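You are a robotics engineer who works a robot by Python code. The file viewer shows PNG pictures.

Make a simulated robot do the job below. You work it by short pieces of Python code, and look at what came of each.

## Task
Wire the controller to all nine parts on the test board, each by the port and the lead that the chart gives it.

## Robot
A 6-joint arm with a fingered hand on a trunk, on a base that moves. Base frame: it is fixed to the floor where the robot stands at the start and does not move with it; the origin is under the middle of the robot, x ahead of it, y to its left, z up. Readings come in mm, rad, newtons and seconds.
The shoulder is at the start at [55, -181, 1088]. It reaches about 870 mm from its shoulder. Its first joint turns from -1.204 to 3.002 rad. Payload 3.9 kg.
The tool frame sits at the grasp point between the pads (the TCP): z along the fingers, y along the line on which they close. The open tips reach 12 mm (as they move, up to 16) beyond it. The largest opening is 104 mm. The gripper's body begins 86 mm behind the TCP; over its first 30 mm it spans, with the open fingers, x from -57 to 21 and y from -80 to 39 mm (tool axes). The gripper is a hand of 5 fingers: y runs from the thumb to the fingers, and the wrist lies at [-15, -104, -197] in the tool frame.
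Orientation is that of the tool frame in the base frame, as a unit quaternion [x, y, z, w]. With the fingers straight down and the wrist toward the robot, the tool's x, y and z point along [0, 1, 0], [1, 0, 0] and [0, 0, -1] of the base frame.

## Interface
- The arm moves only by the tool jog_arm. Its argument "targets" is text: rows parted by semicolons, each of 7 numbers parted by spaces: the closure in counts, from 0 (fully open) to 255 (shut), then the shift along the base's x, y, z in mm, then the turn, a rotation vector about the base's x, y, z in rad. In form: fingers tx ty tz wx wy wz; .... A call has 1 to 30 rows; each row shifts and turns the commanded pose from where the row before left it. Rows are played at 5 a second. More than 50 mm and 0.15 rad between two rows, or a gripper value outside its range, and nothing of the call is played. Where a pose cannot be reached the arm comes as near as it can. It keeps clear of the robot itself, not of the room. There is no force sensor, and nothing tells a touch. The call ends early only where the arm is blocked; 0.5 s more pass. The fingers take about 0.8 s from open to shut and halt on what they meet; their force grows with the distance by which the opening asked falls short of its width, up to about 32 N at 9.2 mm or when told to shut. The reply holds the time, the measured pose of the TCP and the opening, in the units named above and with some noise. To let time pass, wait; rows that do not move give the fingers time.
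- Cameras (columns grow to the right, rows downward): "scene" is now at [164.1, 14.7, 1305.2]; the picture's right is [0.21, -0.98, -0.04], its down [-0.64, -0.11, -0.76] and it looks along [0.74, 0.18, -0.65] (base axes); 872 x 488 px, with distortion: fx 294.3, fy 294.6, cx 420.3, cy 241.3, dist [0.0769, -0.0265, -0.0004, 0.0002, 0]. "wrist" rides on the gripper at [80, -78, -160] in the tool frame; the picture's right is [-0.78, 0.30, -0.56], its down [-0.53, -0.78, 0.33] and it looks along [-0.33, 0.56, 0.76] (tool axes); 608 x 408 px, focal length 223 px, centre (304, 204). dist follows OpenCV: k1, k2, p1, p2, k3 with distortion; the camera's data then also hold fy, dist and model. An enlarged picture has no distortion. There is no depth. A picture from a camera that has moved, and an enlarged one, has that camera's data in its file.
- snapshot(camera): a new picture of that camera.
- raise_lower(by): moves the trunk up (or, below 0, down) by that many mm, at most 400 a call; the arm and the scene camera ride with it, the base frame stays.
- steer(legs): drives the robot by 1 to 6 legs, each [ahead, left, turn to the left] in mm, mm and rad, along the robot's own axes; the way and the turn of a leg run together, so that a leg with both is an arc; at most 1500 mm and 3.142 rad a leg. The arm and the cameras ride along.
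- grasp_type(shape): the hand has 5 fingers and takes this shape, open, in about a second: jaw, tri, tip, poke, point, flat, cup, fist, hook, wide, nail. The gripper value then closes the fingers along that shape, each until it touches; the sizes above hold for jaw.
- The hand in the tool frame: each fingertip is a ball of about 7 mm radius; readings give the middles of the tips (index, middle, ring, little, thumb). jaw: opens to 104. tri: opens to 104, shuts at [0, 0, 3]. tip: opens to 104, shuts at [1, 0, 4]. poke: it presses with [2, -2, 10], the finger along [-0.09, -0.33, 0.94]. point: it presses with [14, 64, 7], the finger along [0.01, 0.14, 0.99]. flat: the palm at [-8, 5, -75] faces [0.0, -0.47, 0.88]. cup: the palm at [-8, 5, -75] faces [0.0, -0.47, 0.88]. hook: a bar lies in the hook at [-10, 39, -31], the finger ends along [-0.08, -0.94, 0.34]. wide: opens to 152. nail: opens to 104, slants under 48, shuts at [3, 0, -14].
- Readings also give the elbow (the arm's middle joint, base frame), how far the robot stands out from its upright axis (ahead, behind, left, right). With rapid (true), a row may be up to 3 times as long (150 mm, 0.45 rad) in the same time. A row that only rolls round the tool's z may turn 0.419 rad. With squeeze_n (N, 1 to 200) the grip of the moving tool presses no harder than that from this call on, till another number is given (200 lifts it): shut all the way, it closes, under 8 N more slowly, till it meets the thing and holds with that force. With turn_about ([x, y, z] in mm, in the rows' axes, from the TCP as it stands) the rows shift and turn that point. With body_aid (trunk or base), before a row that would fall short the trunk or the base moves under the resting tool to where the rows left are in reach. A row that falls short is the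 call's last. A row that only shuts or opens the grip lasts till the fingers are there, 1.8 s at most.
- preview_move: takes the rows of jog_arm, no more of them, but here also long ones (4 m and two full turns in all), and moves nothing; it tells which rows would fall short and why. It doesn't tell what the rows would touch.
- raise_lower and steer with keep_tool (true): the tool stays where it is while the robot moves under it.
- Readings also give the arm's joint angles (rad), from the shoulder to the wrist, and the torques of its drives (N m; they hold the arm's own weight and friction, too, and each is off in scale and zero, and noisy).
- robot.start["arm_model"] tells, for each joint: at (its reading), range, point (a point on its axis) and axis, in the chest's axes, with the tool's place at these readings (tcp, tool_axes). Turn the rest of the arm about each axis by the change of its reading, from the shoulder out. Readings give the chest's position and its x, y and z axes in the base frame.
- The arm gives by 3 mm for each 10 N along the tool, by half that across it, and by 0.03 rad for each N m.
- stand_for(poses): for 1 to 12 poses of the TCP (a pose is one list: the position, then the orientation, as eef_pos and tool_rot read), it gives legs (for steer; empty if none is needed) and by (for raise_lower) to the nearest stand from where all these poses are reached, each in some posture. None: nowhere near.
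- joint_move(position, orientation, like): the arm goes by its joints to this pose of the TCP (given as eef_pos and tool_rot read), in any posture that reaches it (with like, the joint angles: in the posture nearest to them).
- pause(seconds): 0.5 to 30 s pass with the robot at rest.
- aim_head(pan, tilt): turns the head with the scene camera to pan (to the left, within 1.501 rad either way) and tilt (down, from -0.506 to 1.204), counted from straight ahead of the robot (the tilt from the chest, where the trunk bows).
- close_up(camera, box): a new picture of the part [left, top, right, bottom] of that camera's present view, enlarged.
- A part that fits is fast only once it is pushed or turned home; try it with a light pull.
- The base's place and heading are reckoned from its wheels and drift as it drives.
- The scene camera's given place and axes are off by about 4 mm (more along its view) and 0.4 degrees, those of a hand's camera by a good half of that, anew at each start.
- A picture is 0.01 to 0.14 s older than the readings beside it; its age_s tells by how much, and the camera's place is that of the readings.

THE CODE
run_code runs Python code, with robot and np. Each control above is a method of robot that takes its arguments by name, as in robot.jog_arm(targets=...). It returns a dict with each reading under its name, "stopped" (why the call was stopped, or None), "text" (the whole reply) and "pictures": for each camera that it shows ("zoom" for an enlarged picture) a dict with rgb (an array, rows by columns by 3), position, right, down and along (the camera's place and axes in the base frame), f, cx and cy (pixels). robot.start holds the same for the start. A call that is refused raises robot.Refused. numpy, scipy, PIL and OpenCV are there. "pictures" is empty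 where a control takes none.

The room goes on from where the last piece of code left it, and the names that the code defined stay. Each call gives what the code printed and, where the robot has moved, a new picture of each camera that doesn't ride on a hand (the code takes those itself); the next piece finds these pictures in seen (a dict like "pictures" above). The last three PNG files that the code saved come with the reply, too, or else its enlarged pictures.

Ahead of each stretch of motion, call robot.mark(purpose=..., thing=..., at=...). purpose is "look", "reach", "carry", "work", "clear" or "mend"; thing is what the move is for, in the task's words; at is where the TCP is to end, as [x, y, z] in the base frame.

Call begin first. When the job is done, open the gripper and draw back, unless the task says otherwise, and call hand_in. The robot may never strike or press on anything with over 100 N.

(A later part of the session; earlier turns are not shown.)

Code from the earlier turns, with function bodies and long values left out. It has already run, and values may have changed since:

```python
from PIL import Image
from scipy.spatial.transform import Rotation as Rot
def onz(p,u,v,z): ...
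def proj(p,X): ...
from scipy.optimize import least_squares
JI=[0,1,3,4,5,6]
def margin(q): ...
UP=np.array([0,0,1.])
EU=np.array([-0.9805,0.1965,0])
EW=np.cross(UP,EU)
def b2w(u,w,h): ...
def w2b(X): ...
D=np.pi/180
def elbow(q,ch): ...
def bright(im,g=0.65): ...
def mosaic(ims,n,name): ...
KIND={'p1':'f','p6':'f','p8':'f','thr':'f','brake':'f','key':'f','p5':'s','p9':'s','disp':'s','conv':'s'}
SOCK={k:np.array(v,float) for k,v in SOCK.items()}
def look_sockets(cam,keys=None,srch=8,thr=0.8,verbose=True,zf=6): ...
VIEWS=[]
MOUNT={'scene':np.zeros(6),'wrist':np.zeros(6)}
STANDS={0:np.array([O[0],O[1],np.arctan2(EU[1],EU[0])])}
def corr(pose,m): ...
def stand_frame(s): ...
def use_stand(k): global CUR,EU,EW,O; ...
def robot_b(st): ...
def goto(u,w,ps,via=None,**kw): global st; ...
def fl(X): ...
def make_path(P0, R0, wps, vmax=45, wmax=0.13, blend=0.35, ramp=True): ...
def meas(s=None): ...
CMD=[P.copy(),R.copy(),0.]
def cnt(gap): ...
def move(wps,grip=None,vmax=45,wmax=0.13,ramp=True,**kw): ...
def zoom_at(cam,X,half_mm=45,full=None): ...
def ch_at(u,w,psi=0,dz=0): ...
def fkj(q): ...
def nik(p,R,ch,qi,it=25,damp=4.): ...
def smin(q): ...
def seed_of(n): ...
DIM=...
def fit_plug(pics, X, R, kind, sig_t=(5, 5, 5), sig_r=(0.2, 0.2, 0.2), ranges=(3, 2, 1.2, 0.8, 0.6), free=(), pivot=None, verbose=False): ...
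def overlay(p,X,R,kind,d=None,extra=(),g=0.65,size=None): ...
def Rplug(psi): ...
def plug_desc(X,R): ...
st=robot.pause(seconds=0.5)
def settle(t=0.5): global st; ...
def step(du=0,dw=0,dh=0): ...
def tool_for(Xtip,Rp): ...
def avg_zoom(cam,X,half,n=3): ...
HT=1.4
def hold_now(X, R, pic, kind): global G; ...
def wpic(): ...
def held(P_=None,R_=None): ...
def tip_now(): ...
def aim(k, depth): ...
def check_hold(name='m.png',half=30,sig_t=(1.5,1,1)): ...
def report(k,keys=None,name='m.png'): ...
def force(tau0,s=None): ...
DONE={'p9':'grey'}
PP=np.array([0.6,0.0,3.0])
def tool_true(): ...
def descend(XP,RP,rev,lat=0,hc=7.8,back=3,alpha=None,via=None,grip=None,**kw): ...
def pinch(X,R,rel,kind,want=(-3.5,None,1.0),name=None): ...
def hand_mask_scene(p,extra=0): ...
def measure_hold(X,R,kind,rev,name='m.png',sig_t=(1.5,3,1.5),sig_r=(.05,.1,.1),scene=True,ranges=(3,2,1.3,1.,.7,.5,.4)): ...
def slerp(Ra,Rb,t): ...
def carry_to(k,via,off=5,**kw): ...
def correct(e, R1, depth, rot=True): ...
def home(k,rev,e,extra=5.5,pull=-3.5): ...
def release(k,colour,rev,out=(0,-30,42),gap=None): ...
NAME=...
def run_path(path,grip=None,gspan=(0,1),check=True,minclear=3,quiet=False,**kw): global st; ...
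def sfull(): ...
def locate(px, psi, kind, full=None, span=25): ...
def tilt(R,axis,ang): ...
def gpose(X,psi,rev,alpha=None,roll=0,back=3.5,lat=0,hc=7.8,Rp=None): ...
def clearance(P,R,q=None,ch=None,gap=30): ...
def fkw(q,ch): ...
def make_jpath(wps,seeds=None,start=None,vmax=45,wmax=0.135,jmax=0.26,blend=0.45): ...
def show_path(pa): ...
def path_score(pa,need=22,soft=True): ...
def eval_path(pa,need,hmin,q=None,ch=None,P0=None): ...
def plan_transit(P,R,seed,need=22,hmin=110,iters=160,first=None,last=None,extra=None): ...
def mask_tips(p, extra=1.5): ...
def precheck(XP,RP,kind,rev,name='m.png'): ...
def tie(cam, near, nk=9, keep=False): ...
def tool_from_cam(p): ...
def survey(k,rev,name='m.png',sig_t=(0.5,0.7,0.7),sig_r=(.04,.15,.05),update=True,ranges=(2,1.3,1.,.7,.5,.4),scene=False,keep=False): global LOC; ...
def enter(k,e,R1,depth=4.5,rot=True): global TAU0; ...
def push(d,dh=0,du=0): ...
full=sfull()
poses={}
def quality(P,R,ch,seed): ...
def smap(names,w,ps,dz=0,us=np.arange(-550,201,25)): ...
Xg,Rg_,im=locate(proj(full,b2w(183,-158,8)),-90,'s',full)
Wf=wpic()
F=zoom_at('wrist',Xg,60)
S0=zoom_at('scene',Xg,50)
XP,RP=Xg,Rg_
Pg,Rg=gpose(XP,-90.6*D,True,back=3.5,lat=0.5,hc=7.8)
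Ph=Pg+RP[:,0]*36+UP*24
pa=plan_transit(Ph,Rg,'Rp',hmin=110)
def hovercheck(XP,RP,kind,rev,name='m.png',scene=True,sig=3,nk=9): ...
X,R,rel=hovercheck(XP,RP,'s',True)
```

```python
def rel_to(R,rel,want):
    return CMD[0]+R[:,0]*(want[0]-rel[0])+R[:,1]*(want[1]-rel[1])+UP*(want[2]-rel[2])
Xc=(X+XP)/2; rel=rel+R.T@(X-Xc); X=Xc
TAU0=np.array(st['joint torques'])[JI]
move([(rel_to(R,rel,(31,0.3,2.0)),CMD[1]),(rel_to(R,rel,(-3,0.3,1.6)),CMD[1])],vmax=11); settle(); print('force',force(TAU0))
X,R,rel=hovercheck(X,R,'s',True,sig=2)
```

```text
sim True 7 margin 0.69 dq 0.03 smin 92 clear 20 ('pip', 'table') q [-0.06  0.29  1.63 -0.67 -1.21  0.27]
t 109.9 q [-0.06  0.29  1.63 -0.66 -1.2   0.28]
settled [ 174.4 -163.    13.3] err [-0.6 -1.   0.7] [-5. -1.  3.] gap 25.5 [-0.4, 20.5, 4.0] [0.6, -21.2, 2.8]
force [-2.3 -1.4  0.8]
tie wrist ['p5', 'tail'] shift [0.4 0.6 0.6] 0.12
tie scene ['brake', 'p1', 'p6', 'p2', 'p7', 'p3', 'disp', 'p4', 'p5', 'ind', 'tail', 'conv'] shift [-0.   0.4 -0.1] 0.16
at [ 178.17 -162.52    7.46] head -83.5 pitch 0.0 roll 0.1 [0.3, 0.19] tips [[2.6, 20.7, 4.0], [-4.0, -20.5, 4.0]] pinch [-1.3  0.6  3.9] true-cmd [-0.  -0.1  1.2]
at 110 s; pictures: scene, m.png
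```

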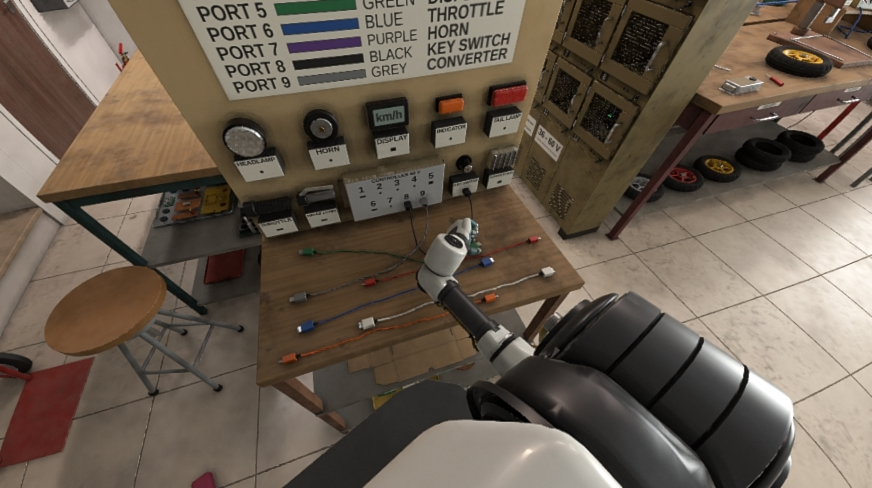

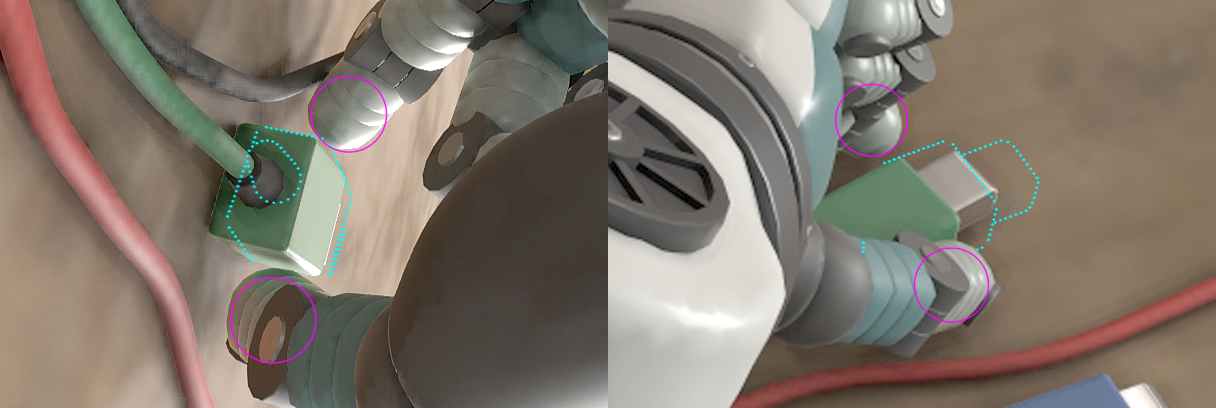

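```python
def refit(X0,psi,kind,rev,name='m.png',span=((0,0,0),(0,0,10),(0,0,-10),(-6,0,0),(6,0,0)),scene=True):
    tw=tie('wrist',X0,9); F=tw(mask_tips(zoom_at('wrist',X0,36))); pics=[F]
    if scene: ts=tie('scene',X0,12); S0=ts(hand_mask_scene(zoom_at('scene',X0,40))); pics.append(S0)
    best=None
    for a,l,dp in span:
        R0=Rplug((psi+dp)*D); X,R,inf=fit_plug(pics,X0+R0[:,0]*a+R0[:,1]*l,R0,kind,sig_t=(6,5,0.4),sig_r=(.005,.005,.25),ranges=(4,3,2,1.3,1,.6,.5))
        sc=np.dot(inf['inl'],inf['n'])/sum(inf['n'])
        if best is None or sc>best[0]: best=(sc,X,R,inf)
    sc,X,R,inf=best; P_,R_=tool_from_cam(F); tips=[(P_+R_@np.array(t),7) for t in (st['fingertips'][0],st['fingertips'][4])]; rel=R.T@(P_+R_@PP-X)
    print(plug_desc(X,R),inf['inl'],'tips',np.round([R.T@(t[0]-X) for t in tips],1).tolist(),'pinch',rel.round(1))
    if name: mosaic([overlay(p,X,R,kind,None,tips,g=0.55) for p in pics],2,name)
    return X,R,rel
X,R,rel=refit(b2w(168,-166,8.1),-74,'s',True)
```

```text
tie wrist ['p5', 'tail'] shift [0.4 0.6 0.6] 0.12
tie scene ['brake', 'p1', 'p6', 'p2', 'p7', 'p3', 'disp', 'p4', 'p5', 'ind', 'tail', 'conv'] shift [-0.   0.4 -0.1] 0.16
at [ 168.92 -165.89    8.19] head -74.9 pitch 0.0 roll 0.0 [0.67, 0.86] tips [[15.5, 20.9, 3.3], [2.8, -18.8, 3.2]] pinch [8.6 1.6 3.2]
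at 110 s; pictures: m.png
```

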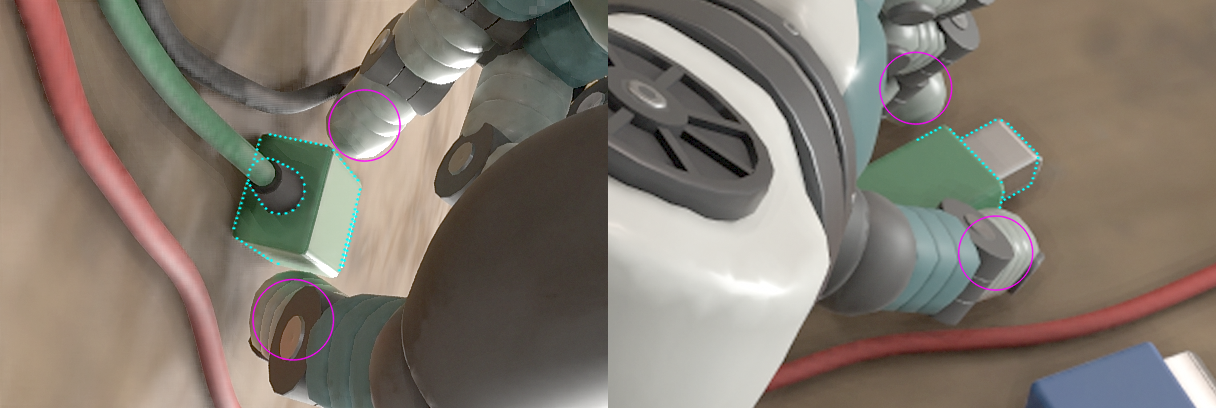

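```python
def about_pinch(dpsi,Pn):
    Rn=tilt(CMD[1],UP,dpsi); return Pn+CMD[1]@PP-Rn@PP,Rn
move([about_pinch(13*D,rel_to(R,rel,(-2.5,0,1.8)))],vmax=6,wmax=0.08); settle()
X,R,rel=refit(X,-75,'s',True)
```

```text
sim True 5 margin 0.69 dq 0.05 smin 84 clear 18 ('pip', 'table') q [-0.18  0.33  1.74 -0.59 -1.04  0.16]
t 111.8 q [-0.18  0.33  1.73 -0.59 -1.04  0.17]
settled [ 163.9 -166.7   11.7] err [-0.8  0.1  0.5] [-3.  3.  0.] gap 25.4 [-0.4, 20.5, 4.0] [-0.2, -20.9, 3.3]
tie wrist ['p4', 'p5', 'ind'] shift [-0.6 -0.2  1.3] 0.21
tie scene ['brake', 'p1', 'p6', 'p2', 'p7', 'p3', 'disp', 'p4', 'p5', 'ind', 'tail', 'conv'] shift [-0.   0.5 -0.1] 0.21
at [ 166.57 -168.48    8.35] head -74.6 pitch 0.1 roll 0.1 [0.81, 0.75] tips [[3.8, 23.6, 1.1], [0.9, -17.8, 1.3]] pinch [1.3 3.2 1. ]
at 112 s; pictures: scene, m.png
```

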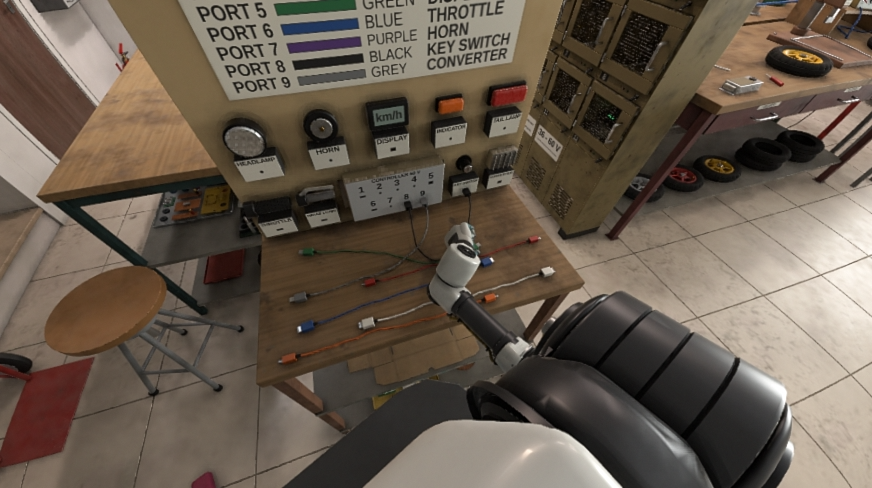

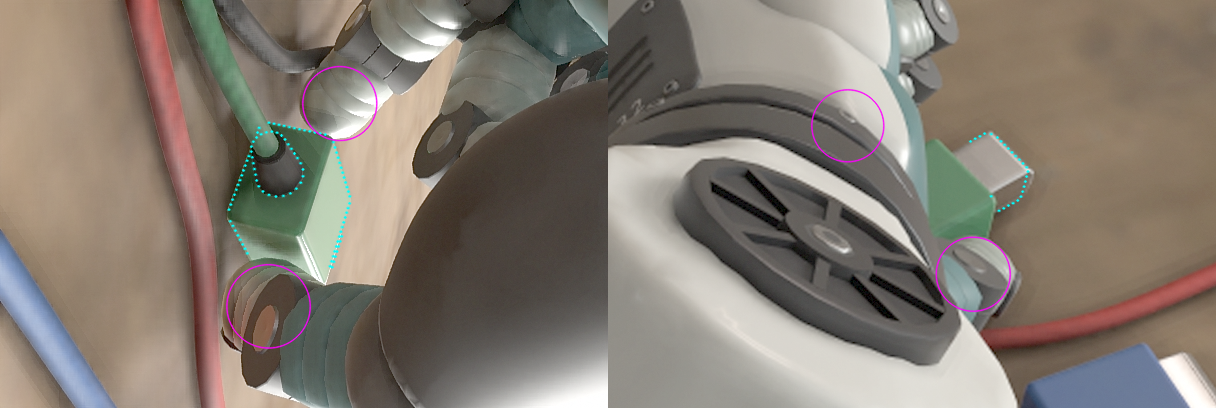

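```python
def measure_hold(X,R,kind,rev,name='m.png',sig_t=(2.5,2,1.0),sig_r=(.05,.08,.15),scene=True,ranges=(3,2,1.3,1.,.7,.5,.4)):
    tw=tie('wrist',X,9); F=tw(mask_tips(avg_zoom('wrist',X,30,2))); pics=[F]
    P_,R_=tool_from_cam(F); X=X+R[:,1]*(R[:,1]@(P_+R_@PP-X))
    if scene: ts=tie('scene',X,12); S0=ts(hand_mask_scene(zoom_at('scene',X,40))); pics.append(S0)
    best=None; Rt=Rplug(np.arctan2(-np.cross(R_[:,1],UP)@EU*(1 if rev else -1),np.cross(R_[:,1],UP)@EW*(1 if rev else -1)))
    for R0 in (R,Rt):
        X1,R1,inf=fit_plug(pics,X,R0,kind,sig_t=sig_t,sig_r=sig_r,ranges=ranges); sc=np.dot(inf['inl'],inf['n'])/sum(inf['n'])
        if best is None or sc>best[0]: best=(sc,X1,R1,inf)
    sc,X1,R1,inf=best
    hold_now(X1,R1,F,kind); print('hold',plug_desc(X1,R1),inf['inl'],inf['n'],'pinch on plug',(G['R'].T@(PP-G['X'])).round(1))
    if name: mosaic([overlay(p,X1,R1,kind,g=0.55) for p in pics],2,name)
    return X1,R1
pinch(X,R,rel,'s',want=(-4.5,1.5,1.2))
X1,R1=measure_hold(X-R[:,0]*1,R,'s',True)
```

```text
settled [ 160.4 -169.8   12.5] err [0.8 0.2 1. ] [-5.  3.  1.] gap 13.5 [1.7, 14.0, 4.2] [-0.7, -14.0, 2.3]
tie wrist ['p4', 'p5', 'ind'] shift [-0.2  0.   0.3] 0.12
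tie scene ['brake', 'p1', 'p6', 'p2', 'p7', 'p3', 'disp', 'p4', 'p5', 'ind', 'tail', 'conv'] shift [-0.1  0.4 -0.1] 0.16
hold at [ 166.22 -167.19    8.96] head -76.1 pitch 0.2 roll -2.6 [0.76, 0.93] [79, 58] pinch on plug [-4.7 -0.1  0.8]
at 115 s; pictures: scene, m.png
```

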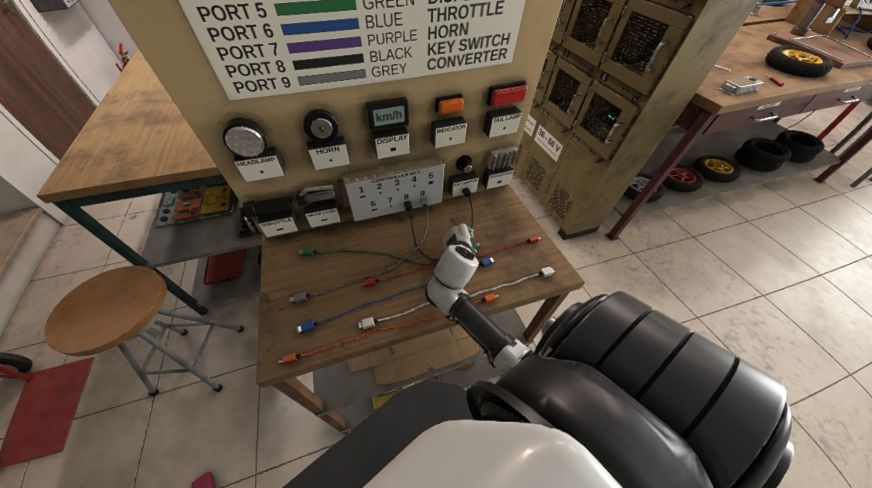

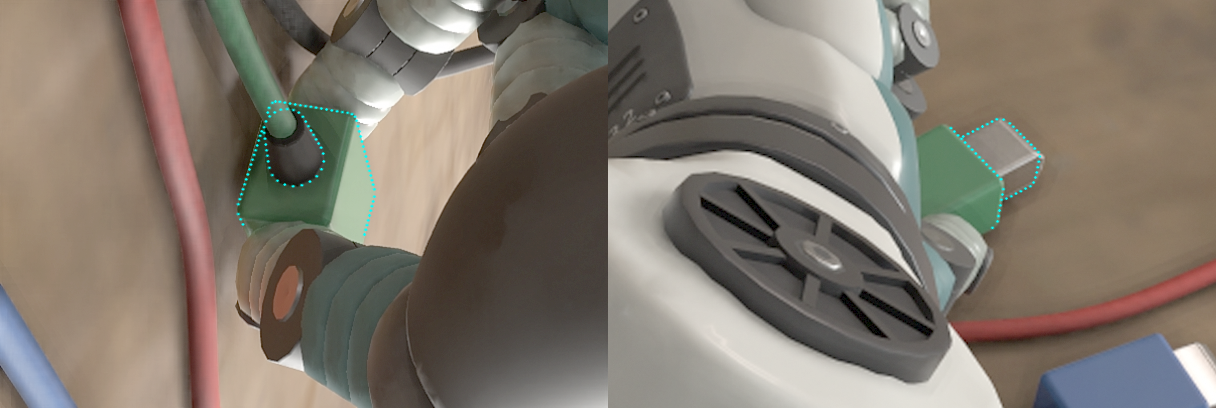

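```python
def carry_to(k,via,off=7,Rp=None,**kw):
    Pt,Rt=tool_for(b2w(*SOCK[k])-EW*off,Rplug(0) if Rp is None else Rp)
    wps=[(p,slerp(CMD[1],Rt,t)) for p,t in via]+[(Pt-EW*24,Rt),(Pt-EW*6,Rt)]
    path=make_path(CMD[0],CMD[1],wps,wmax=0.13,blend=0.45)+[(Pt-EW*2.2,Rt),(Pt,Rt)]
    robot.mark(purpose='carry',thing='%s plug to %s'%(COL,NAME[k]),at=fl(Pt))
    run_path(path,**kw); settle()
COL='green'
carry_to('p5',[(step(-2,-3,35),0.03),(b2w(125,-115,118),0.6)])
e,R1=survey('p5',True,keep=True)
```

```text
sim True 15 margin 0.48 dq 0.44 smin 32 clear 29 ('itip', 'ctrl') q [ 0.01  1.01  1.73  1.44 -0.71 -1.51]
t 118.0 q [ 0.    1.03  1.74  1.45 -0.69 -1.51]
settled [ 96.2 -37.8 133.2] err [0.1 0.7 0.7] [ 1. -7.  2.] gap 12.1 [1.7, 14.0, 4.2] [-2.5, -13.1, 0.8]
tie wrist ['p1', 'p6', 'p2', 'p7'] shift [ 0.2  0.4 -0.2] 0.15
slip [ 0.1 -0.1  0.7] [-1.4 -5.4  0.1] [0.75] [79] | at [ 95.39 -30.16 130.27] head 0.0 pitch 5.6 roll -1.1
NOSE [-0.55 -5.33  3.54]
at 119 s; pictures: scene, m.png
```

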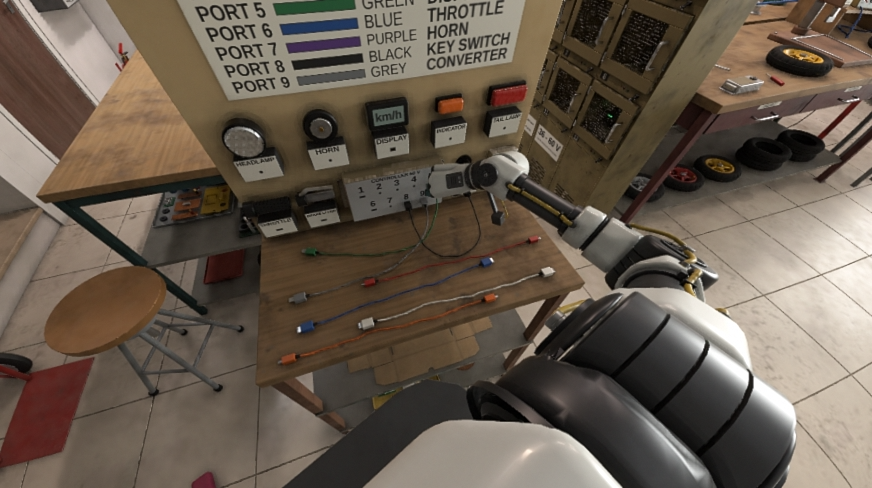

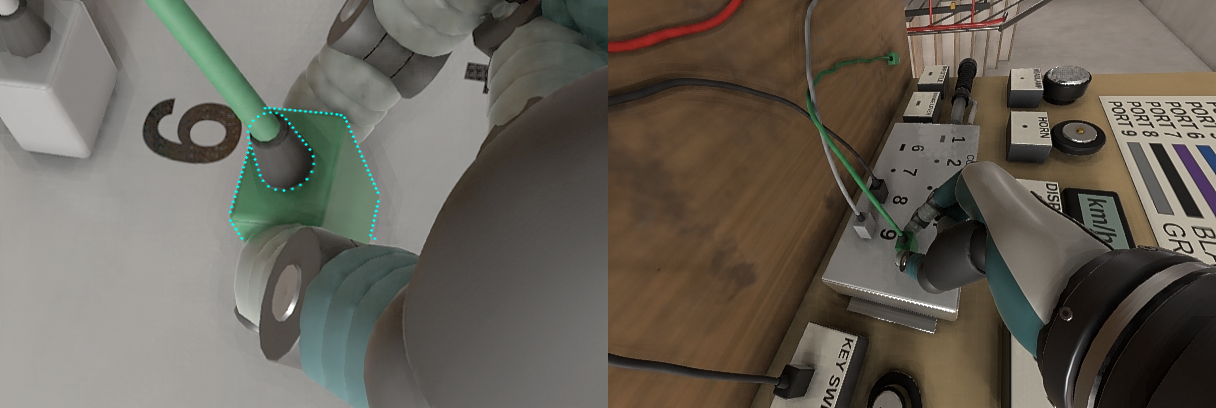

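```python
def align(k,rev,e,R1,depth=-3.0,name='m.png'):
    Pa,Ra=correct(e,R1,depth); run_path(make_path(CMD[0],CMD[1],[(Pa,Ra)],vmax=5,wmax=0.06),check=False,quiet=True); settle()
    return survey(k,rev,name=name)
def needs_align(e,R1):
    ang=np.linalg.norm(np.cross(R1[:,0],EW)); return ang>3.2*D or np.hypot(e[0],e[2])>3.0
robot.mark(purpose='work',thing='green plug into port 5',at=fl(step(0,17,-1)))
e,R1=align('p5',True,e,R1)
if not needs_align(e,R1):
    enter('p5',e,R1); e,R1=survey('p5',True,sig_t=(1,0.7,0.7),update=False)
```

```text
settled [ 95.9 -35.6 131.8] err [-0.8  0.4 -0.2] [ 4. -1. -0.] gap 12.1 [1.7, 14.0, 4.2] [-2.5, -13.1, 0.8]
tie wrist ['p1', 'p6', 'p2', 'p7'] shift [-0.6 -0.4 -0.4] 0.1
slip [-0. -0.  0.] [-0.4 -0.1 -0. ] [0.77] [80] | at [ 95.24 -28.5  128.86] head -0.1 pitch -0.0 roll -0.7
NOSE [-0.64 -3.55 -0.29]
settled [ 96.8 -28.7 133.5] err [-0.7 -0.8  1.3] [ 2. -3. -1.] gap 12.2 [1.7, 14.0, 4.2] [-1.1, -13.0, 1.9]
force [ 0.6  4.8 -0.6]
tie wrist ['p1', 'p6', 'p2', 'p7', 'p3'] shift [-1.2  0.1 -0.6] 0.19
slip [-0.7  0.1 -0.4] [ 1.1 -0.2 -0.6] [0.76] [78] | at [ 96.58 -22.54 129.63] head -0.6 pitch 0.3 roll 1.2
NOSE [0.92 2.41 0.62]
at 122 s; pictures: scene, m.png
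```

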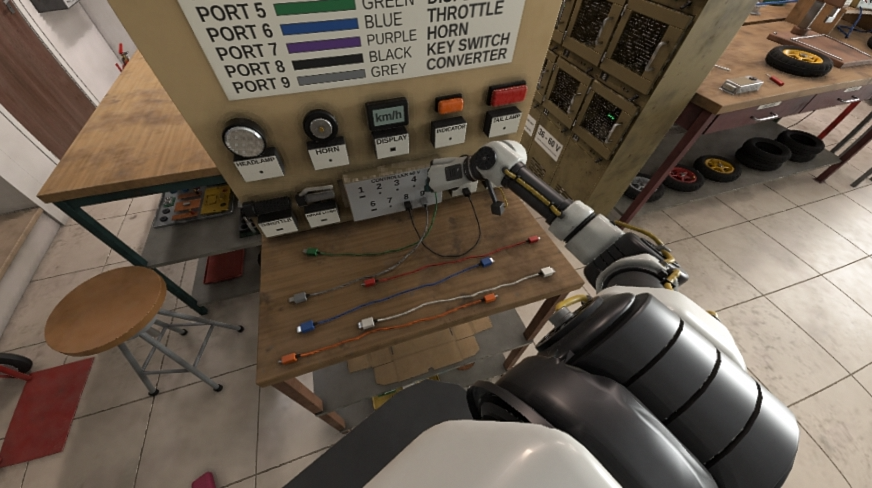

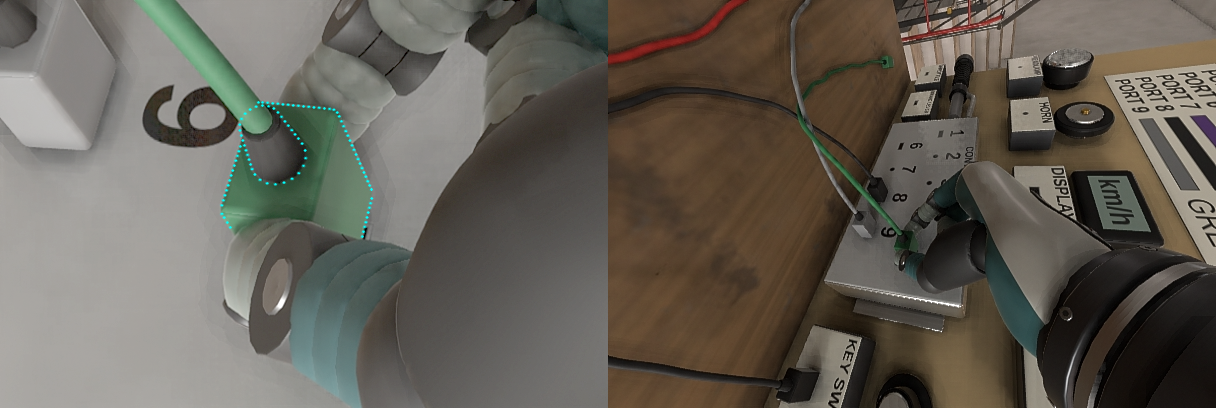

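```python
def home(k,rev,e,extra=5.5,pull=-3.0):
    nl=DIM[G['kind']]['nl']; rg=(3,2,1.3,1,.7,.5,.4); dh=-(0.7 if rev else 1.7)
    F=push(nl-e[1]+extra,dh-0.6*np.clip(e[2],-1,1),-0.5*np.clip(e[0],-1,1))
    for i in range(3):
        e1,R1=survey(k,rev,sig_t=(2,0.7,0.7),update=False,ranges=rg)
        if e1[1]>nl-0.8 and F[1]>6: break
        if i==2 or e1[1]<3.5: print('NOT HOME'); return False
        a=R1[:,0]; F=push(np.clip((15-F[1])/1.8,0,3),np.clip(24*a[2],-2.5,2.5),np.clip(20*(a@EU),-1.5,1.5))
    im0=np.array(Image.open('m.png'))[:,:608]
    F=push(-(F[1]-pull)/(1.6 if rev else 1.75),-dh)
    e2,_=survey(k,rev,sig_t=(2,0.7,0.7),update=False,ranges=rg)
    ok=e2[1]>nl-1.1 and F[1]<-0.8; print('HOLDS' if ok else 'CHECK'); return ok
def finish(k,rev,e,**kw):
    if home(k,rev,e):
        im0=np.array(Image.open('m.png')); im1=release(k,COL,rev,**kw); mosaic([im0[:,:608],im1],2,'m.png'); return True
    return False
finish('p5',True,e)
```

```text
settled [ 96.6 -20.  133.7] err [-0.5 -7.2  2.5] [ 5. -2.  3.] gap 12.8 [1.7, 14.0, 4.2] [-0.8, -12.6, 2.8]
force [-1.2 16.5 -3.5]
tie wrist ['p1', 'p6', 'p2', 'p7', 'p3', 'disp'] shift [-0.5 -0.3  0.7] 0.15
slip [-2.2  0.1 -0.4] [ 1.8 -0.7 -1.3] [0.75] [77] | at [ 96.05 -13.9  129.61] head -1.1 pitch 0.5 roll 1.8
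NOSE [ 0.58 11.05  0.68]
settled [ 96.5 -19.9 133.8] err [-0.5 -7.1  2.6] [ 7. -2.  3.] gap 12.8 [1.7, 14.0, 4.2] [-0.8, -12.6, 2.8]
force [-1.2 17.5 -3.2]
tie wrist ['p1', 'p6', 'p2', 'p7', 'p3', 'disp'] shift [-0.6 -0.2  0.8] 0.11
slip [-2.4  0.2 -0.4] [ 1.8 -0.7 -1.2] [0.76] [77] | at [ 96.01 -13.95 129.59] head -0.9 pitch 0.5 roll 1.9
NOSE [ 0.49 11.    0.67]
settled [ 96.5 -19.9 133.8] err [-0.5 -7.1  2.6] [ 7. -2.  3.] gap 12.8 [1.7, 14.0, 4.2] [-0.8, -12.6, 2.8]
force [-1.1 17.  -2.7]
tie wrist ['p1', 'p6', 'p2', 'p7', 'p3', 'disp'] shift [-0.6 -0.2  0.8] 0.11
slip [-2.4  0.2 -0.3] [ 1.8 -0.7 -1.2] [0.75] [77] | at [ 96.01 -13.95 129.6 ] head -1.0 pitch 0.5 roll 1.8
NOSE [ 0.51 10.99  0.68]
NOT HOME
at 125 s; pictures: scene, m.png
```

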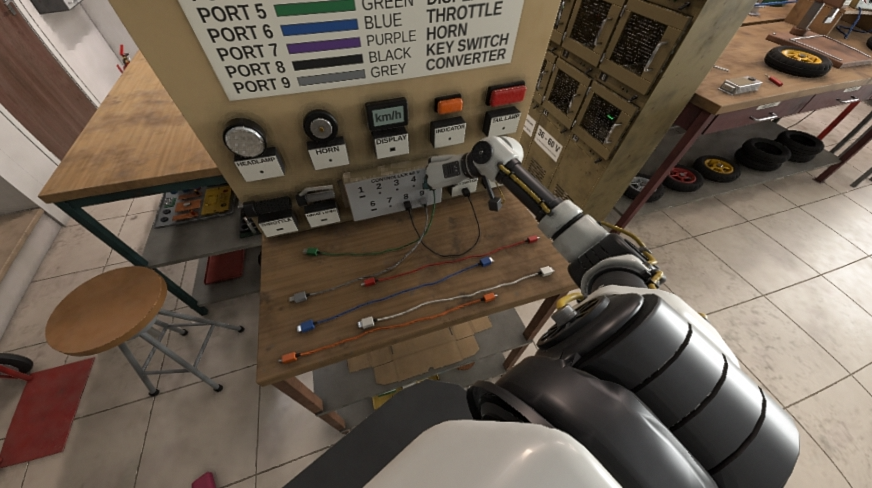

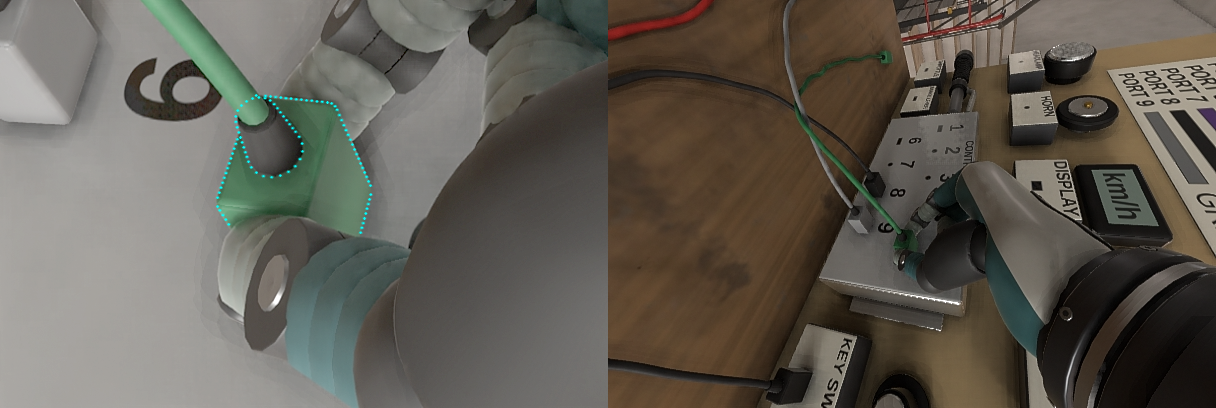

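```python
F=push(2.6,-0.8)
e1,R1=survey('p5',True,sig_t=(2,0.7,0.7),update=False,ranges=(3,2,1.3,1,.7,.5,.4))
```

```text
settled [ 97.9 -19.3 133.2] err [ 0.8 -9.1  2.8] [ 8. -2.  5.] gap 12.7 [1.7, 14.0, 4.2] [1.0, -13.4, 1.8]
force [-2.6 21.2 -3.9]
tie wrist ['p1', 'p6', 'p2', 'p7', 'p3', 'disp'] shift [ 0.   0.6 -0.4] 0.13
slip [-3.4  0.2 -0.6] [ 1.4 -1.  -1. ] [0.75] [77] | at [ 96.15 -14.07 129.53] head -0.7 pitch 0.8 roll 1.5
NOSE [ 0.53 10.87  0.73]
at 126 s; pictures: scene, m.png
```

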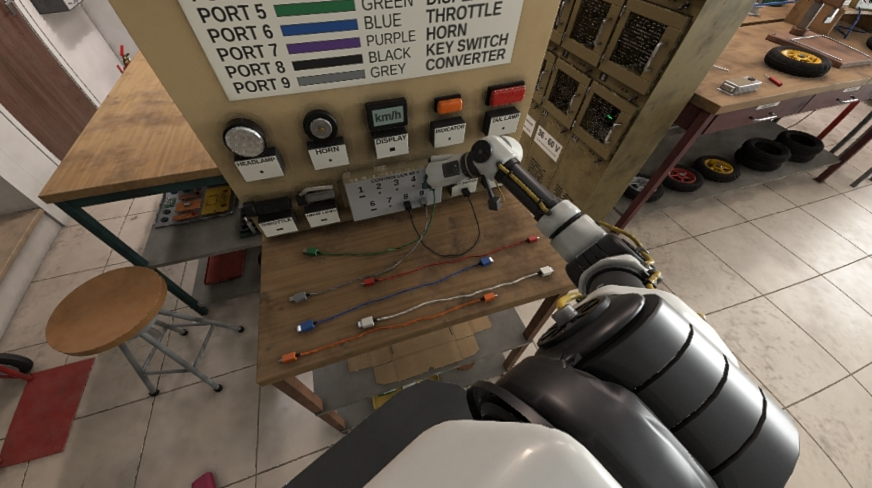

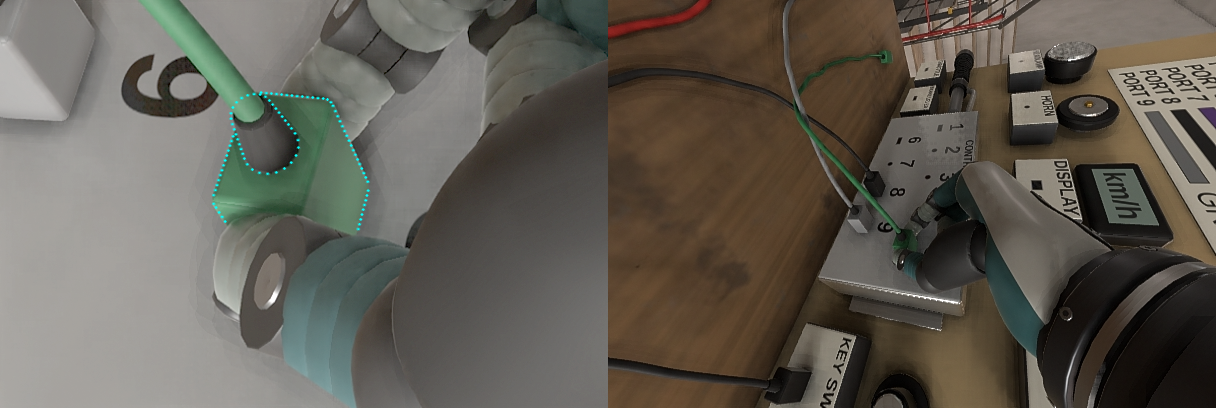

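```python
F=push(-12.5,2.0)
e2,_=survey('p5',True,sig_t=(2,0.7,0.7),update=False,ranges=(3,2,1.3,1,.7,.5,.4))
if e2[1]>10.2 and F[1]<0:
    im1=release('p5','green',True)
def seat(k,cams=('wrist','scene')):
    # how far the body's front stands from the face
    kind=KIND[k]; X0=b2w(*SOCK[k])-EW*DIM[kind]['L']/2; pics=[]
    for c in cams:
        t=tie(c,X0,10); p=t(avg_zoom(c,X0,30 if c=='wrist' else 36,2)); pics.append(mask_tips(p) if c=='wrist' else hand_mask_scene(p))
    old=DIM[kind]['nl']; DIM[kind]['nl']=0.01; oc=DIM[kind].get('cl',1.5); DIM[kind]['cl']=0.005
    try:
        X,R,inf=fit_plug(pics,X0,Rplug(0),kind,sig_t=(3,0.3,0.3),sig_r=(.03,.04,.03),ranges=(2.5,1.5,1,.7,.5,.4)); ims=[overlay(p,X,R,kind,g=0.55) for p in pics]
    finally: DIM[kind]['nl']=old; DIM[kind]['cl']=oc
    print('SEAT',k,'gap',round(float(-(X-X0)@EW),2),plug_desc(X,R),inf['inl'],inf['n']); return ims
mosaic(seat('p5'),2,'m.png')
```

```text
settled [ 97.8 -21.4 132. ] err [ 0.8  1.3 -0.4] [ 0. -2. -1.] gap 12.3 [1.7, 14.0, 4.2] [-0.6, -12.1, 2.6]
force [-1.7 -2.5 -1.1]
tie wrist ['p1', 'p6', 'p2', 'p7', 'p3'] shift [-1.1 -0.1  0.6] 0.12
slip [-0.9  0.2  0.1] [ 1.6 -0.4 -0.5] [0.75] [77] | at [ 96.32 -14.08 129.58] head -0.5 pitch 0.6 roll 1.7
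NOSE [ 0.63 10.87  0.7 ]
settled [ 98.  -53.3 176.1] err [ 1.  -0.6  1.7] [ 3. -2. -2.] gap 31.9 [0.0, 22.2, 4.4] [-0.1, -22.6, 3.0]
tie wrist ['p1', 'p6', 'p2', 'p7', 'p3', 'p4', 'ind'] shift [-0.   0.1 -0. ] 0.18
tie scene ['p1', 'p6', 'p2', 'p7', 'p3', 'disp', 'p4', 'ind', 'tail'] shift [-0.2  0.3  0.1] 0.17
SEAT p5 gap -0.15 at [ 95.79 -12.8  128.88] head -0.8 pitch 0.9 roll 1.2 [0.81, 0.72] [110, 68]
at 131 s; pictures: scene, m.png
```

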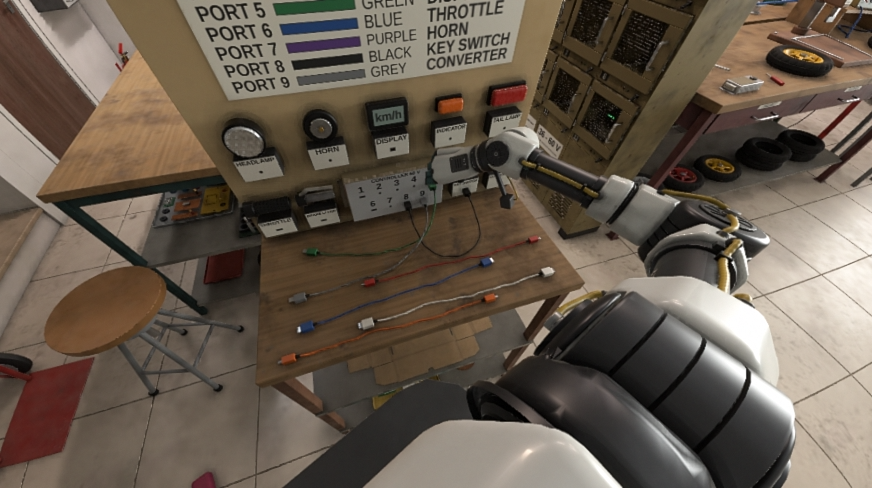

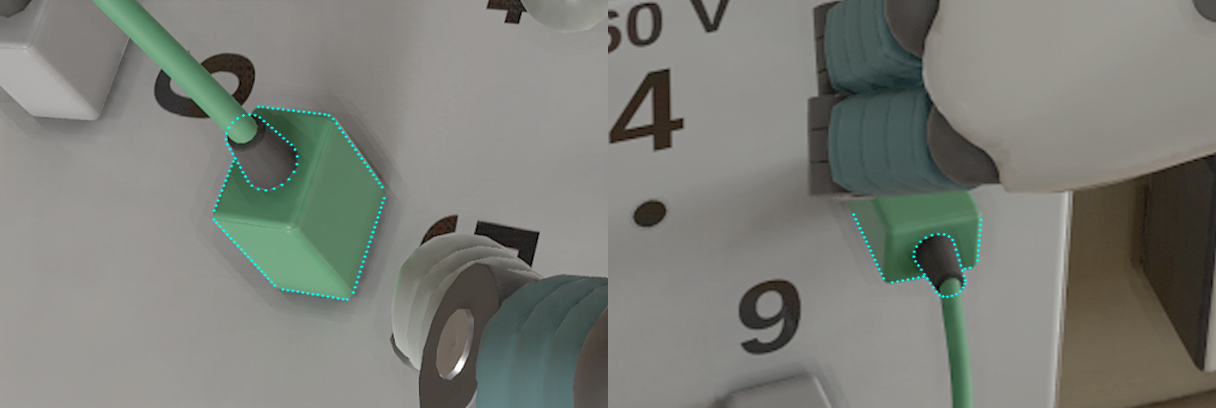

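```python
def qshow(names,u,w,ps,dz=0):
    ch=ch_at(u,w,ps*D,dz); print('stand',u,w,ps)
    for n in names:
        q,e=nik(*poses[n],ch,seed_of(n),60); print(' ',n.ljust(8),q.round(2),'err',round(e,1),'margin',round(margin(q),2),'smin',round(smin(q)),'elbow',elbow(q,ch).round())
for s_ in [(-270,-674,22),(-290,-674,19)]:
    qshow(['greyL','conv','greenL','disp','blueR*','p6*','blueL','thr','whiteL','brake','p1*'],*s_)
```

```text
stand -270 -674 22
  greyL    [-0.06  0.1   1.89  0.51 -1.    0.45] err 0.0 margin 0.51 smin 85 elbow [ -75. -569.  127.]
  conv     [ 0.21  0.88  0.84  0.05 -0.72  2.12] err 0.0 margin 0.81 smin 58 elbow [ 107. -429.  259.]
  greenL   [ 0.3   0.22  1.43  0.61 -0.9   0.45] err 0.0 margin 0.62 smin 77 elbow [ -83. -451.  157.]
  disp     [ 0.5   0.39  1.67 -0.46 -1.74  1.89] err 0.0 margin 0.27 smin 92 elbow [ -51. -384.  204.]
  blueR*   [-0.59  0.82  1.8  -0.37 -1.16  0.77] err 0.0 margin 0.56 smin 61 elbow [ 159. -597.  254.]
  p6*      [ 0.07  0.79  1.67  1.21 -0.79 -1.56] err 0.0 margin 0.84 smin 59 elbow [  97. -463.  226.]
  blueL    [-0.32 -0.04  2.13  0.33 -0.96  0.49] err 0.0 margin 0.36 smin 82 elbow [ -88. -669.  134.]
  thr      [ 0.75 -0.29  0.61 -1.14 -1.39  2.62] err 0.0 margin 0.11 smin 54 elbow [-281. -408.  245.]
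  whiteL   [-0.71  0.61  2.19  0.48 -0.49  0.92] err 0.0 margin 0.32 smin 70 elbow [ 131. -666.  233.]
  brake    [ 0.52 -0.14  1.05 -1.01 -1.37  2.36] err 0.0 margin 0.26 smin 86 elbow [-216. -433.  188.]
  p1*      [ 0.11  0.81  1.8   1.11 -0.87 -1.37] err 0.0 margin 0.71 smin 66 elbow [  99. -453.  234.]
stand -290 -674 19
  greyL    [-0.04  0.11  1.87  0.56 -1.03  0.4 ] err 0.0 margin 0.51 smin 85 elbow [ -90. -573.  127.]
  conv     [ 0.42  0.82  0.65 -0.01 -0.64  1.97] err 0.0 margin 0.61 smin 46 elbow [  70. -410.  263.]
  greenL   [ 0.33  0.2   1.39  0.64 -0.92  0.38] err 0.0 margin 0.6 smin 77 elbow [ -99. -453.  161.]
  disp     [ 0.54  0.36  1.63 -0.47 -1.69  1.85] err 0.1 margin 0.32 smin 96 elbow [ -69. -389.  207.]
  blueR*   [-0.53  0.8   1.75 -0.37 -1.09  0.69] err 0.0 margin 0.63 smin 67 elbow [ 134. -609.  243.]
  p6*      [ 0.15  0.74  1.61  1.24 -0.86 -1.65] err 0.0 margin 0.9 smin 63 elbow [  70. -467.  220.]
  blueL    [-0.31 -0.01  2.12  0.39 -0.98  0.46] err 0.0 margin 0.39 smin 81 elbow [ -98. -671.  133.]
  thr      [ 0.74 -0.31  0.62 -1.16 -1.37  2.59] err 0.1 margin 0.09 smin 55 elbow [-291. -414.  243.]
  whiteL   [-0.69  0.66  2.18  0.59 -0.48  0.85] err 0.0 margin 0.34 smin 63 elbow [ 120. -670.  238.]
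  brake    [ 0.53 -0.15  1.04 -1.02 -1.34  2.33] err 0.0 margin 0.25 smin 85 elbow [-228. -437.  190.]
  p1*      [ 0.18  0.75  1.75  1.14 -0.95 -1.46] err 0.0 margin 0.77 smin 70 elbow [  71. -458.  226.]
at 131 s; pictures: none, as the robot has not moved
```

```python
def base_to(u,w,ps,via=None,**kw):
    # the commanded pose rides along with the base
    a=st['robot x, y, heading']; goto(u,w,ps,via,**kw); b=st['robot x, y, heading']
    if not kw.get('keep_tool'):
        Rz=Rot.from_rotvec([0,0,b[2]-a[2]]).as_matrix(); CMD[0]=Rz@(CMD[0]-[a[0],a[1],0])+[b[0],b[1],0]; CMD[1]=Rz@CMD[1]
    settle()
def reloc(srch=7,cams=('scene','wrist')):
    k=max(STANDS)+1; STANDS[k]=STANDS[CUR].copy(); use_stand(k); keys=[q for q in SOCK if q not in DONE]
    for it,s_ in enumerate((srch,3)):
        vs=[look_sockets(c,keys=keys,srch=s_,thr=0.92,verbose=False) for c in (cams[:1] if it==0 else cams)]
        x0=STANDS[k].copy()
        def res(x):
            o,B=stand_frame(x); out=[(x-x0)/[30,30,0.03]]
            for v in vs:
                if not v['obs']: continue
                c,R=corr(v['pose'],MOUNT[v['cam']]); X=(o+np.array([SOCK[q] for q in v['obs']])@B.T-c)@R
                out.append(((X[:,:2]/X[:,2:]-np.array(list(v['obs'].values())))*X[:,2:]).ravel())
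            return np.concatenate(out)
        s=least_squares(res,x0,x_scale=[1,1,0.002],loss='soft_l1')
        print('reloc',[len(v['obs']) for v in vs],'shift',(s.x-x0).round(4),'rms',np.sqrt((s.fun**2).mean()).round(2)); STANDS[k]=s.x; use_stand(k)
    for v in vs:
        if len(v['obs'])>=3: v['stand']=k; VIEWS.append(v)
    print('robot',np.round(robot_b(st),3))
robot.mark(purpose='reach',thing='left plug of the grey lead')
base_to(-275,-675,22*D)
reloc()
full=sfull()
XP,RP,im=locate(proj(full,b2w(-302,-181,8)),95,'s',full)
XG,RG,im2=locate(proj(full,b2w(-265,-45,8)),80,'s',full)
mosaic([im,im2],2,'m.png')
```

```text
steer [[ 50.22 114.98   0.04]] None False [-279.575 -670.404    0.387]
settled [-56.5 -36.5 174.9] err [ 6.1 -5.6  0.5] [-2. -1. -3.] gap 31.9 [0.0, 22.2, 4.4] [-0.1, -22.6, 3.0]
reloc [11] shift [ 0.121 -0.525  0.001] rms 0.07
reloc [11, 10] shift [-0.26  -0.42  -0.001] rms 0.28
robot [-279.761 -671.151    0.386]
located at [-302.05 -181.46    8.1 ] head 91.9 pitch -0.0 roll 0.0 0.63
located at [-263.55  -46.02    8.1 ] head 66.3 pitch 0.0 roll -0.0 0.65
at 133 s; pictures: scene, m.png
```

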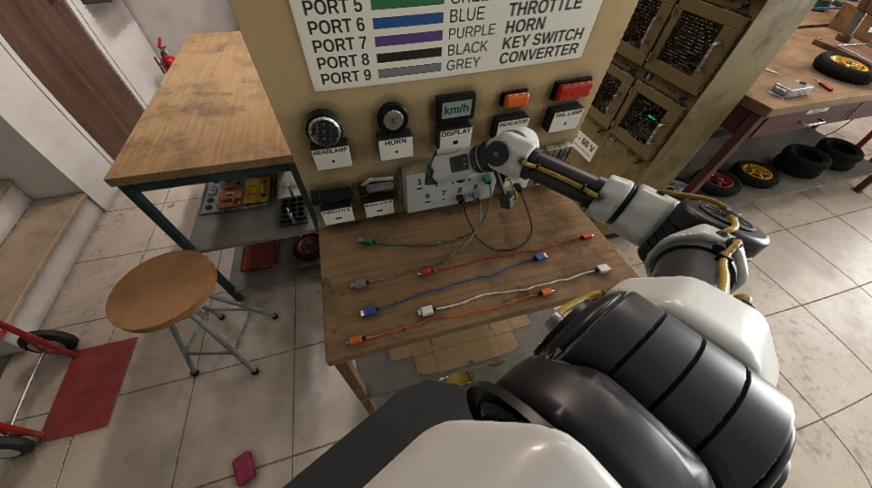

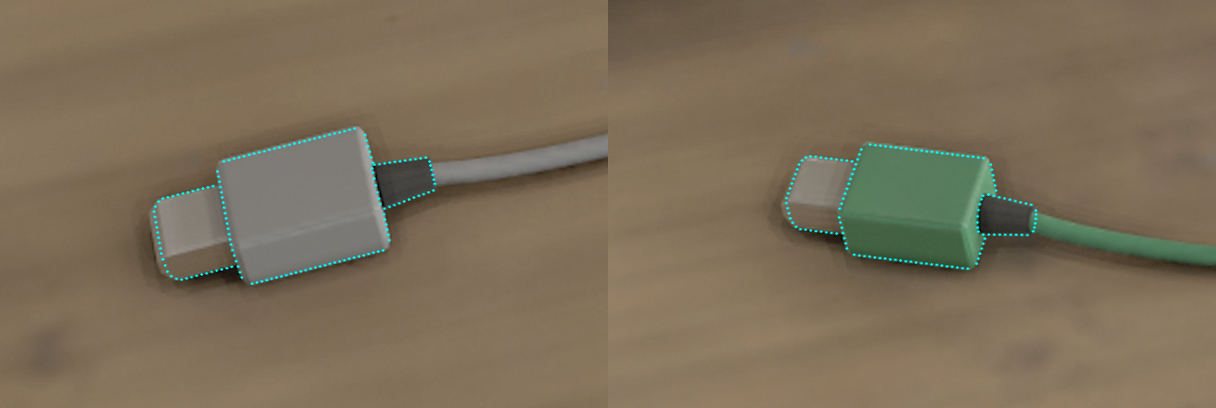

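```python
S0=zoom_at('scene',XP,40); X_,R_,inf=fit_plug([S0],XP,RP,'s',sig_t=(3,3,0.01),sig_r=(.002,.002,.1),ranges=(1.5,1,.7,.5),free=('L','W','H','nl','nw','nh','cl','ch')); print({k:round(float(v),2) for k,v in inf['dim'].items()},inf['inl'])
def resync():
    P_,R_=tool_true(); Pm,Rm=meas(); CMD[0]=(P_+Pm)/2; CMD[1]=R_
resync()
def heading(R): return np.arctan2(-R[:,0]@EU,R[:,0]@EW)
def reach(XP,RP,kind,rev,thing,gap=None,hmin=110,psi=None,lat=0,alpha=None,hover=3.0,back=3.5,hc=7.8,**kw):
    global TAU0
    psi=heading(RP) if psi is None else psi
    Pg,Rg=gpose(XP,psi,rev,alpha=alpha,back=back,lat=lat,hc=hc,Rp=RP)
    pa=plan_transit(Pg+UP*42,Rg,'Rp' if rev else 'Np',hmin=hmin,last=[(Pg+UP*(hover+9),Rg)],**kw)
    pa+=[(Pg+UP*(hover+3),Rg),(Pg+UP*hover,Rg)]
    robot.mark(purpose='reach',thing=thing,at=fl(Pg))
    run_path(pa,grip=cnt(gap or DIM[kind]['W']+14),gspan=(0,0.6)); settle(); TAU0=np.array(st['joint torques'])[JI]
    return hovercheck(XP,RP,kind,rev)
COL='grey'
X,R,rel=reach(XP,RP,'s',False,'left plug of the grey lead')
```

```text
{'L': 26.05, 'W': 18.84, 'H': 13.55, 'nl': 12.94, 'nw': 11.86, 'nh': 7.94, 'bl': 9.8, 'cl': 2.0, 'ch': 1.27} [0.88]
transit rows 17 penalty 0.0 [-128.5  -77.6  137.2    0.3 -225.  -123.8  120.     0.8]
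sim True 19 margin 0.45 dq 0.19 smin 41 clear 6 ('ring', 'table') q [-0.09  0.06  1.93  0.38 -0.97  0.56]
t 137.6 q [-0.09  0.08  1.92  0.4  -0.95  0.56]
settled [-298.1 -181.4   14.2] err [-1.9 -0.1  0.1] [-3. -6.  0.] gap 30.5 [0.3, 23.0, 4.2] [-0.5, -24.7, 3.1]
tie wrist ['thr', 'brake'] shift [ 1.1 -0.   0.2] 0.05
tie scene ['thr', 'head', 'brake', 'horn', 'p1', 'p6', 'p2', 'p7', 'p3', 'disp', 'p4', 'ind'] shift [0.2 0.4 0.1] 0.23
at [-302.06 -181.08    8.74] head 92.3 pitch -0.0 roll 0.1 [0.58, 0.67] tips [[-2.8, -23.7, 1.8], [-3.8, 24.0, 2.1]] pinch [-3.2 -0.7  2.9] true-cmd [-0.4  1.1 -0.6]
at 138 s; pictures: scene, m.png
```

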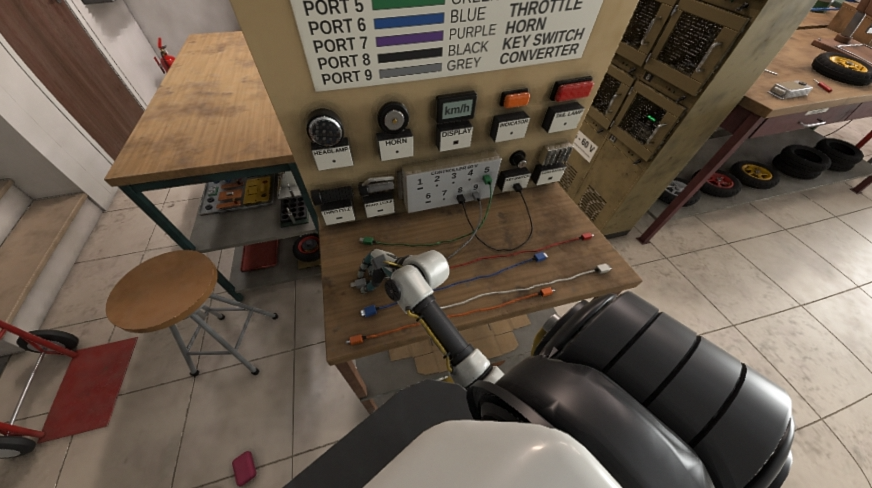

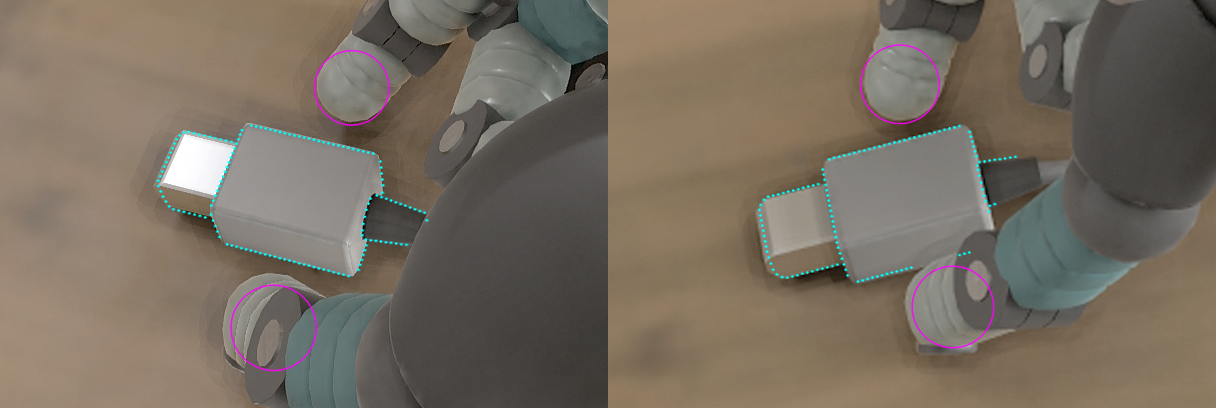

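```python
DIM['s'].update(L=26,W=18.7,H=13.5,nl=12.9,nw=11.9,nh=7.9,cl=2.0,ch=1.2); DIM['f'].update(L=26,W=18.55,H=13.3)
pinch(X,R,rel,'s',want=(-3.5,0,1.4))
X1,R1=measure_hold(X,R,'s',False,name='h.png')
carry_to('conv',[(step(6,0,40),0.0),(b2w(-120,-235,165),0.3),(b2w(140,-245,175),0.7),(b2w(305,-150,110),0.97)])
e,R1=survey('conv',False,keep=True)
```

```text
settled [-296.1 -181.8   13.6] err [-0.3  0.1  1. ] [-4. -6.  2.] gap 19.3 [1.4, 14.9, 2.6] [-0.3, -11.9, 0.8]
tie wrist ['thr', 'brake'] shift [0.7 1.  0. ] 0.14
tie scene ['thr', 'head', 'brake', 'horn', 'p1', 'p6', 'p2', 'p7', 'p3', 'disp', 'p4', 'ind'] shift [0.1 0.4 0. ] 0.2
hold at [-301.75 -179.67    7.98] head 93.7 pitch -0.7 roll 0.0 [0.8, 0.89] [116, 101] pinch on plug [-3.8  1.5  2.2]
sim False 23 margin 0.12 dq 0.32 smin 42 clear 21 ('ring', 'table') q [-0.44  0.56  2.39  0.15 -1.    1.41]
Traceback (most recent call last):
  File "code87", line 5, in <module>
    carry_to('conv',[(step(6,0,40),0.0),(b2w(-120,-235,165),0.3),(b2w(140,-245,175),0.7),(b2w(305,-150,110),0.97)])
    ~~~~~~~~^^^^^^^^^^^^^^^^^^^^^^^^^^^^^^^^^^^^^^^^^^^^^^^^^^^^^^^^^^^^^^^^^^^^^^^^^^^^^^^^^^^^^^^^^^^^^^^^^^^^^^^
  File "code79", line 7, in carry_to
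    run_path(path,**kw); settle()
    ~~~~~~~~^^^^^^^^^^^
  File "code57", line 21, in run_path
    if not s['ok'] or s['clear'][0]<minclear or s['Q'][:,1].max()>1.28 or sm<SMIN: raise RuntimeError('path check failed %s %s\n%s'%(s['done'],s['clear'],s['Q'].round(2)))
                                                                                   ^^^^^^^^^^^^^^^^^^^^^^^^^^^^^^^^^^^^^^^^^^^^^^^^^^^^^^^^^^^^^^^^^^^^^^^^^^^^^^^^^^^^^^^^
RuntimeError: path check failed 5 (21.44323010037099, 'ring', 'table')
[[-0.1   0.08  1.92  0.4  -0.95  0.56]
 [-0.09  0.08  1.97  0.39 -1.01  0.59]
 [-0.11  0.12  2.07  0.37 -1.07  0.67]
 [-0.2   0.22  2.2   0.31 -1.07  0.86]
 [-0.31  0.35  2.31  0.24 -1.05  1.09]
 [-0.44  0.56  2.39  0.15 -1.    1.41]]
at 140 s; pictures: scene, h.png
```

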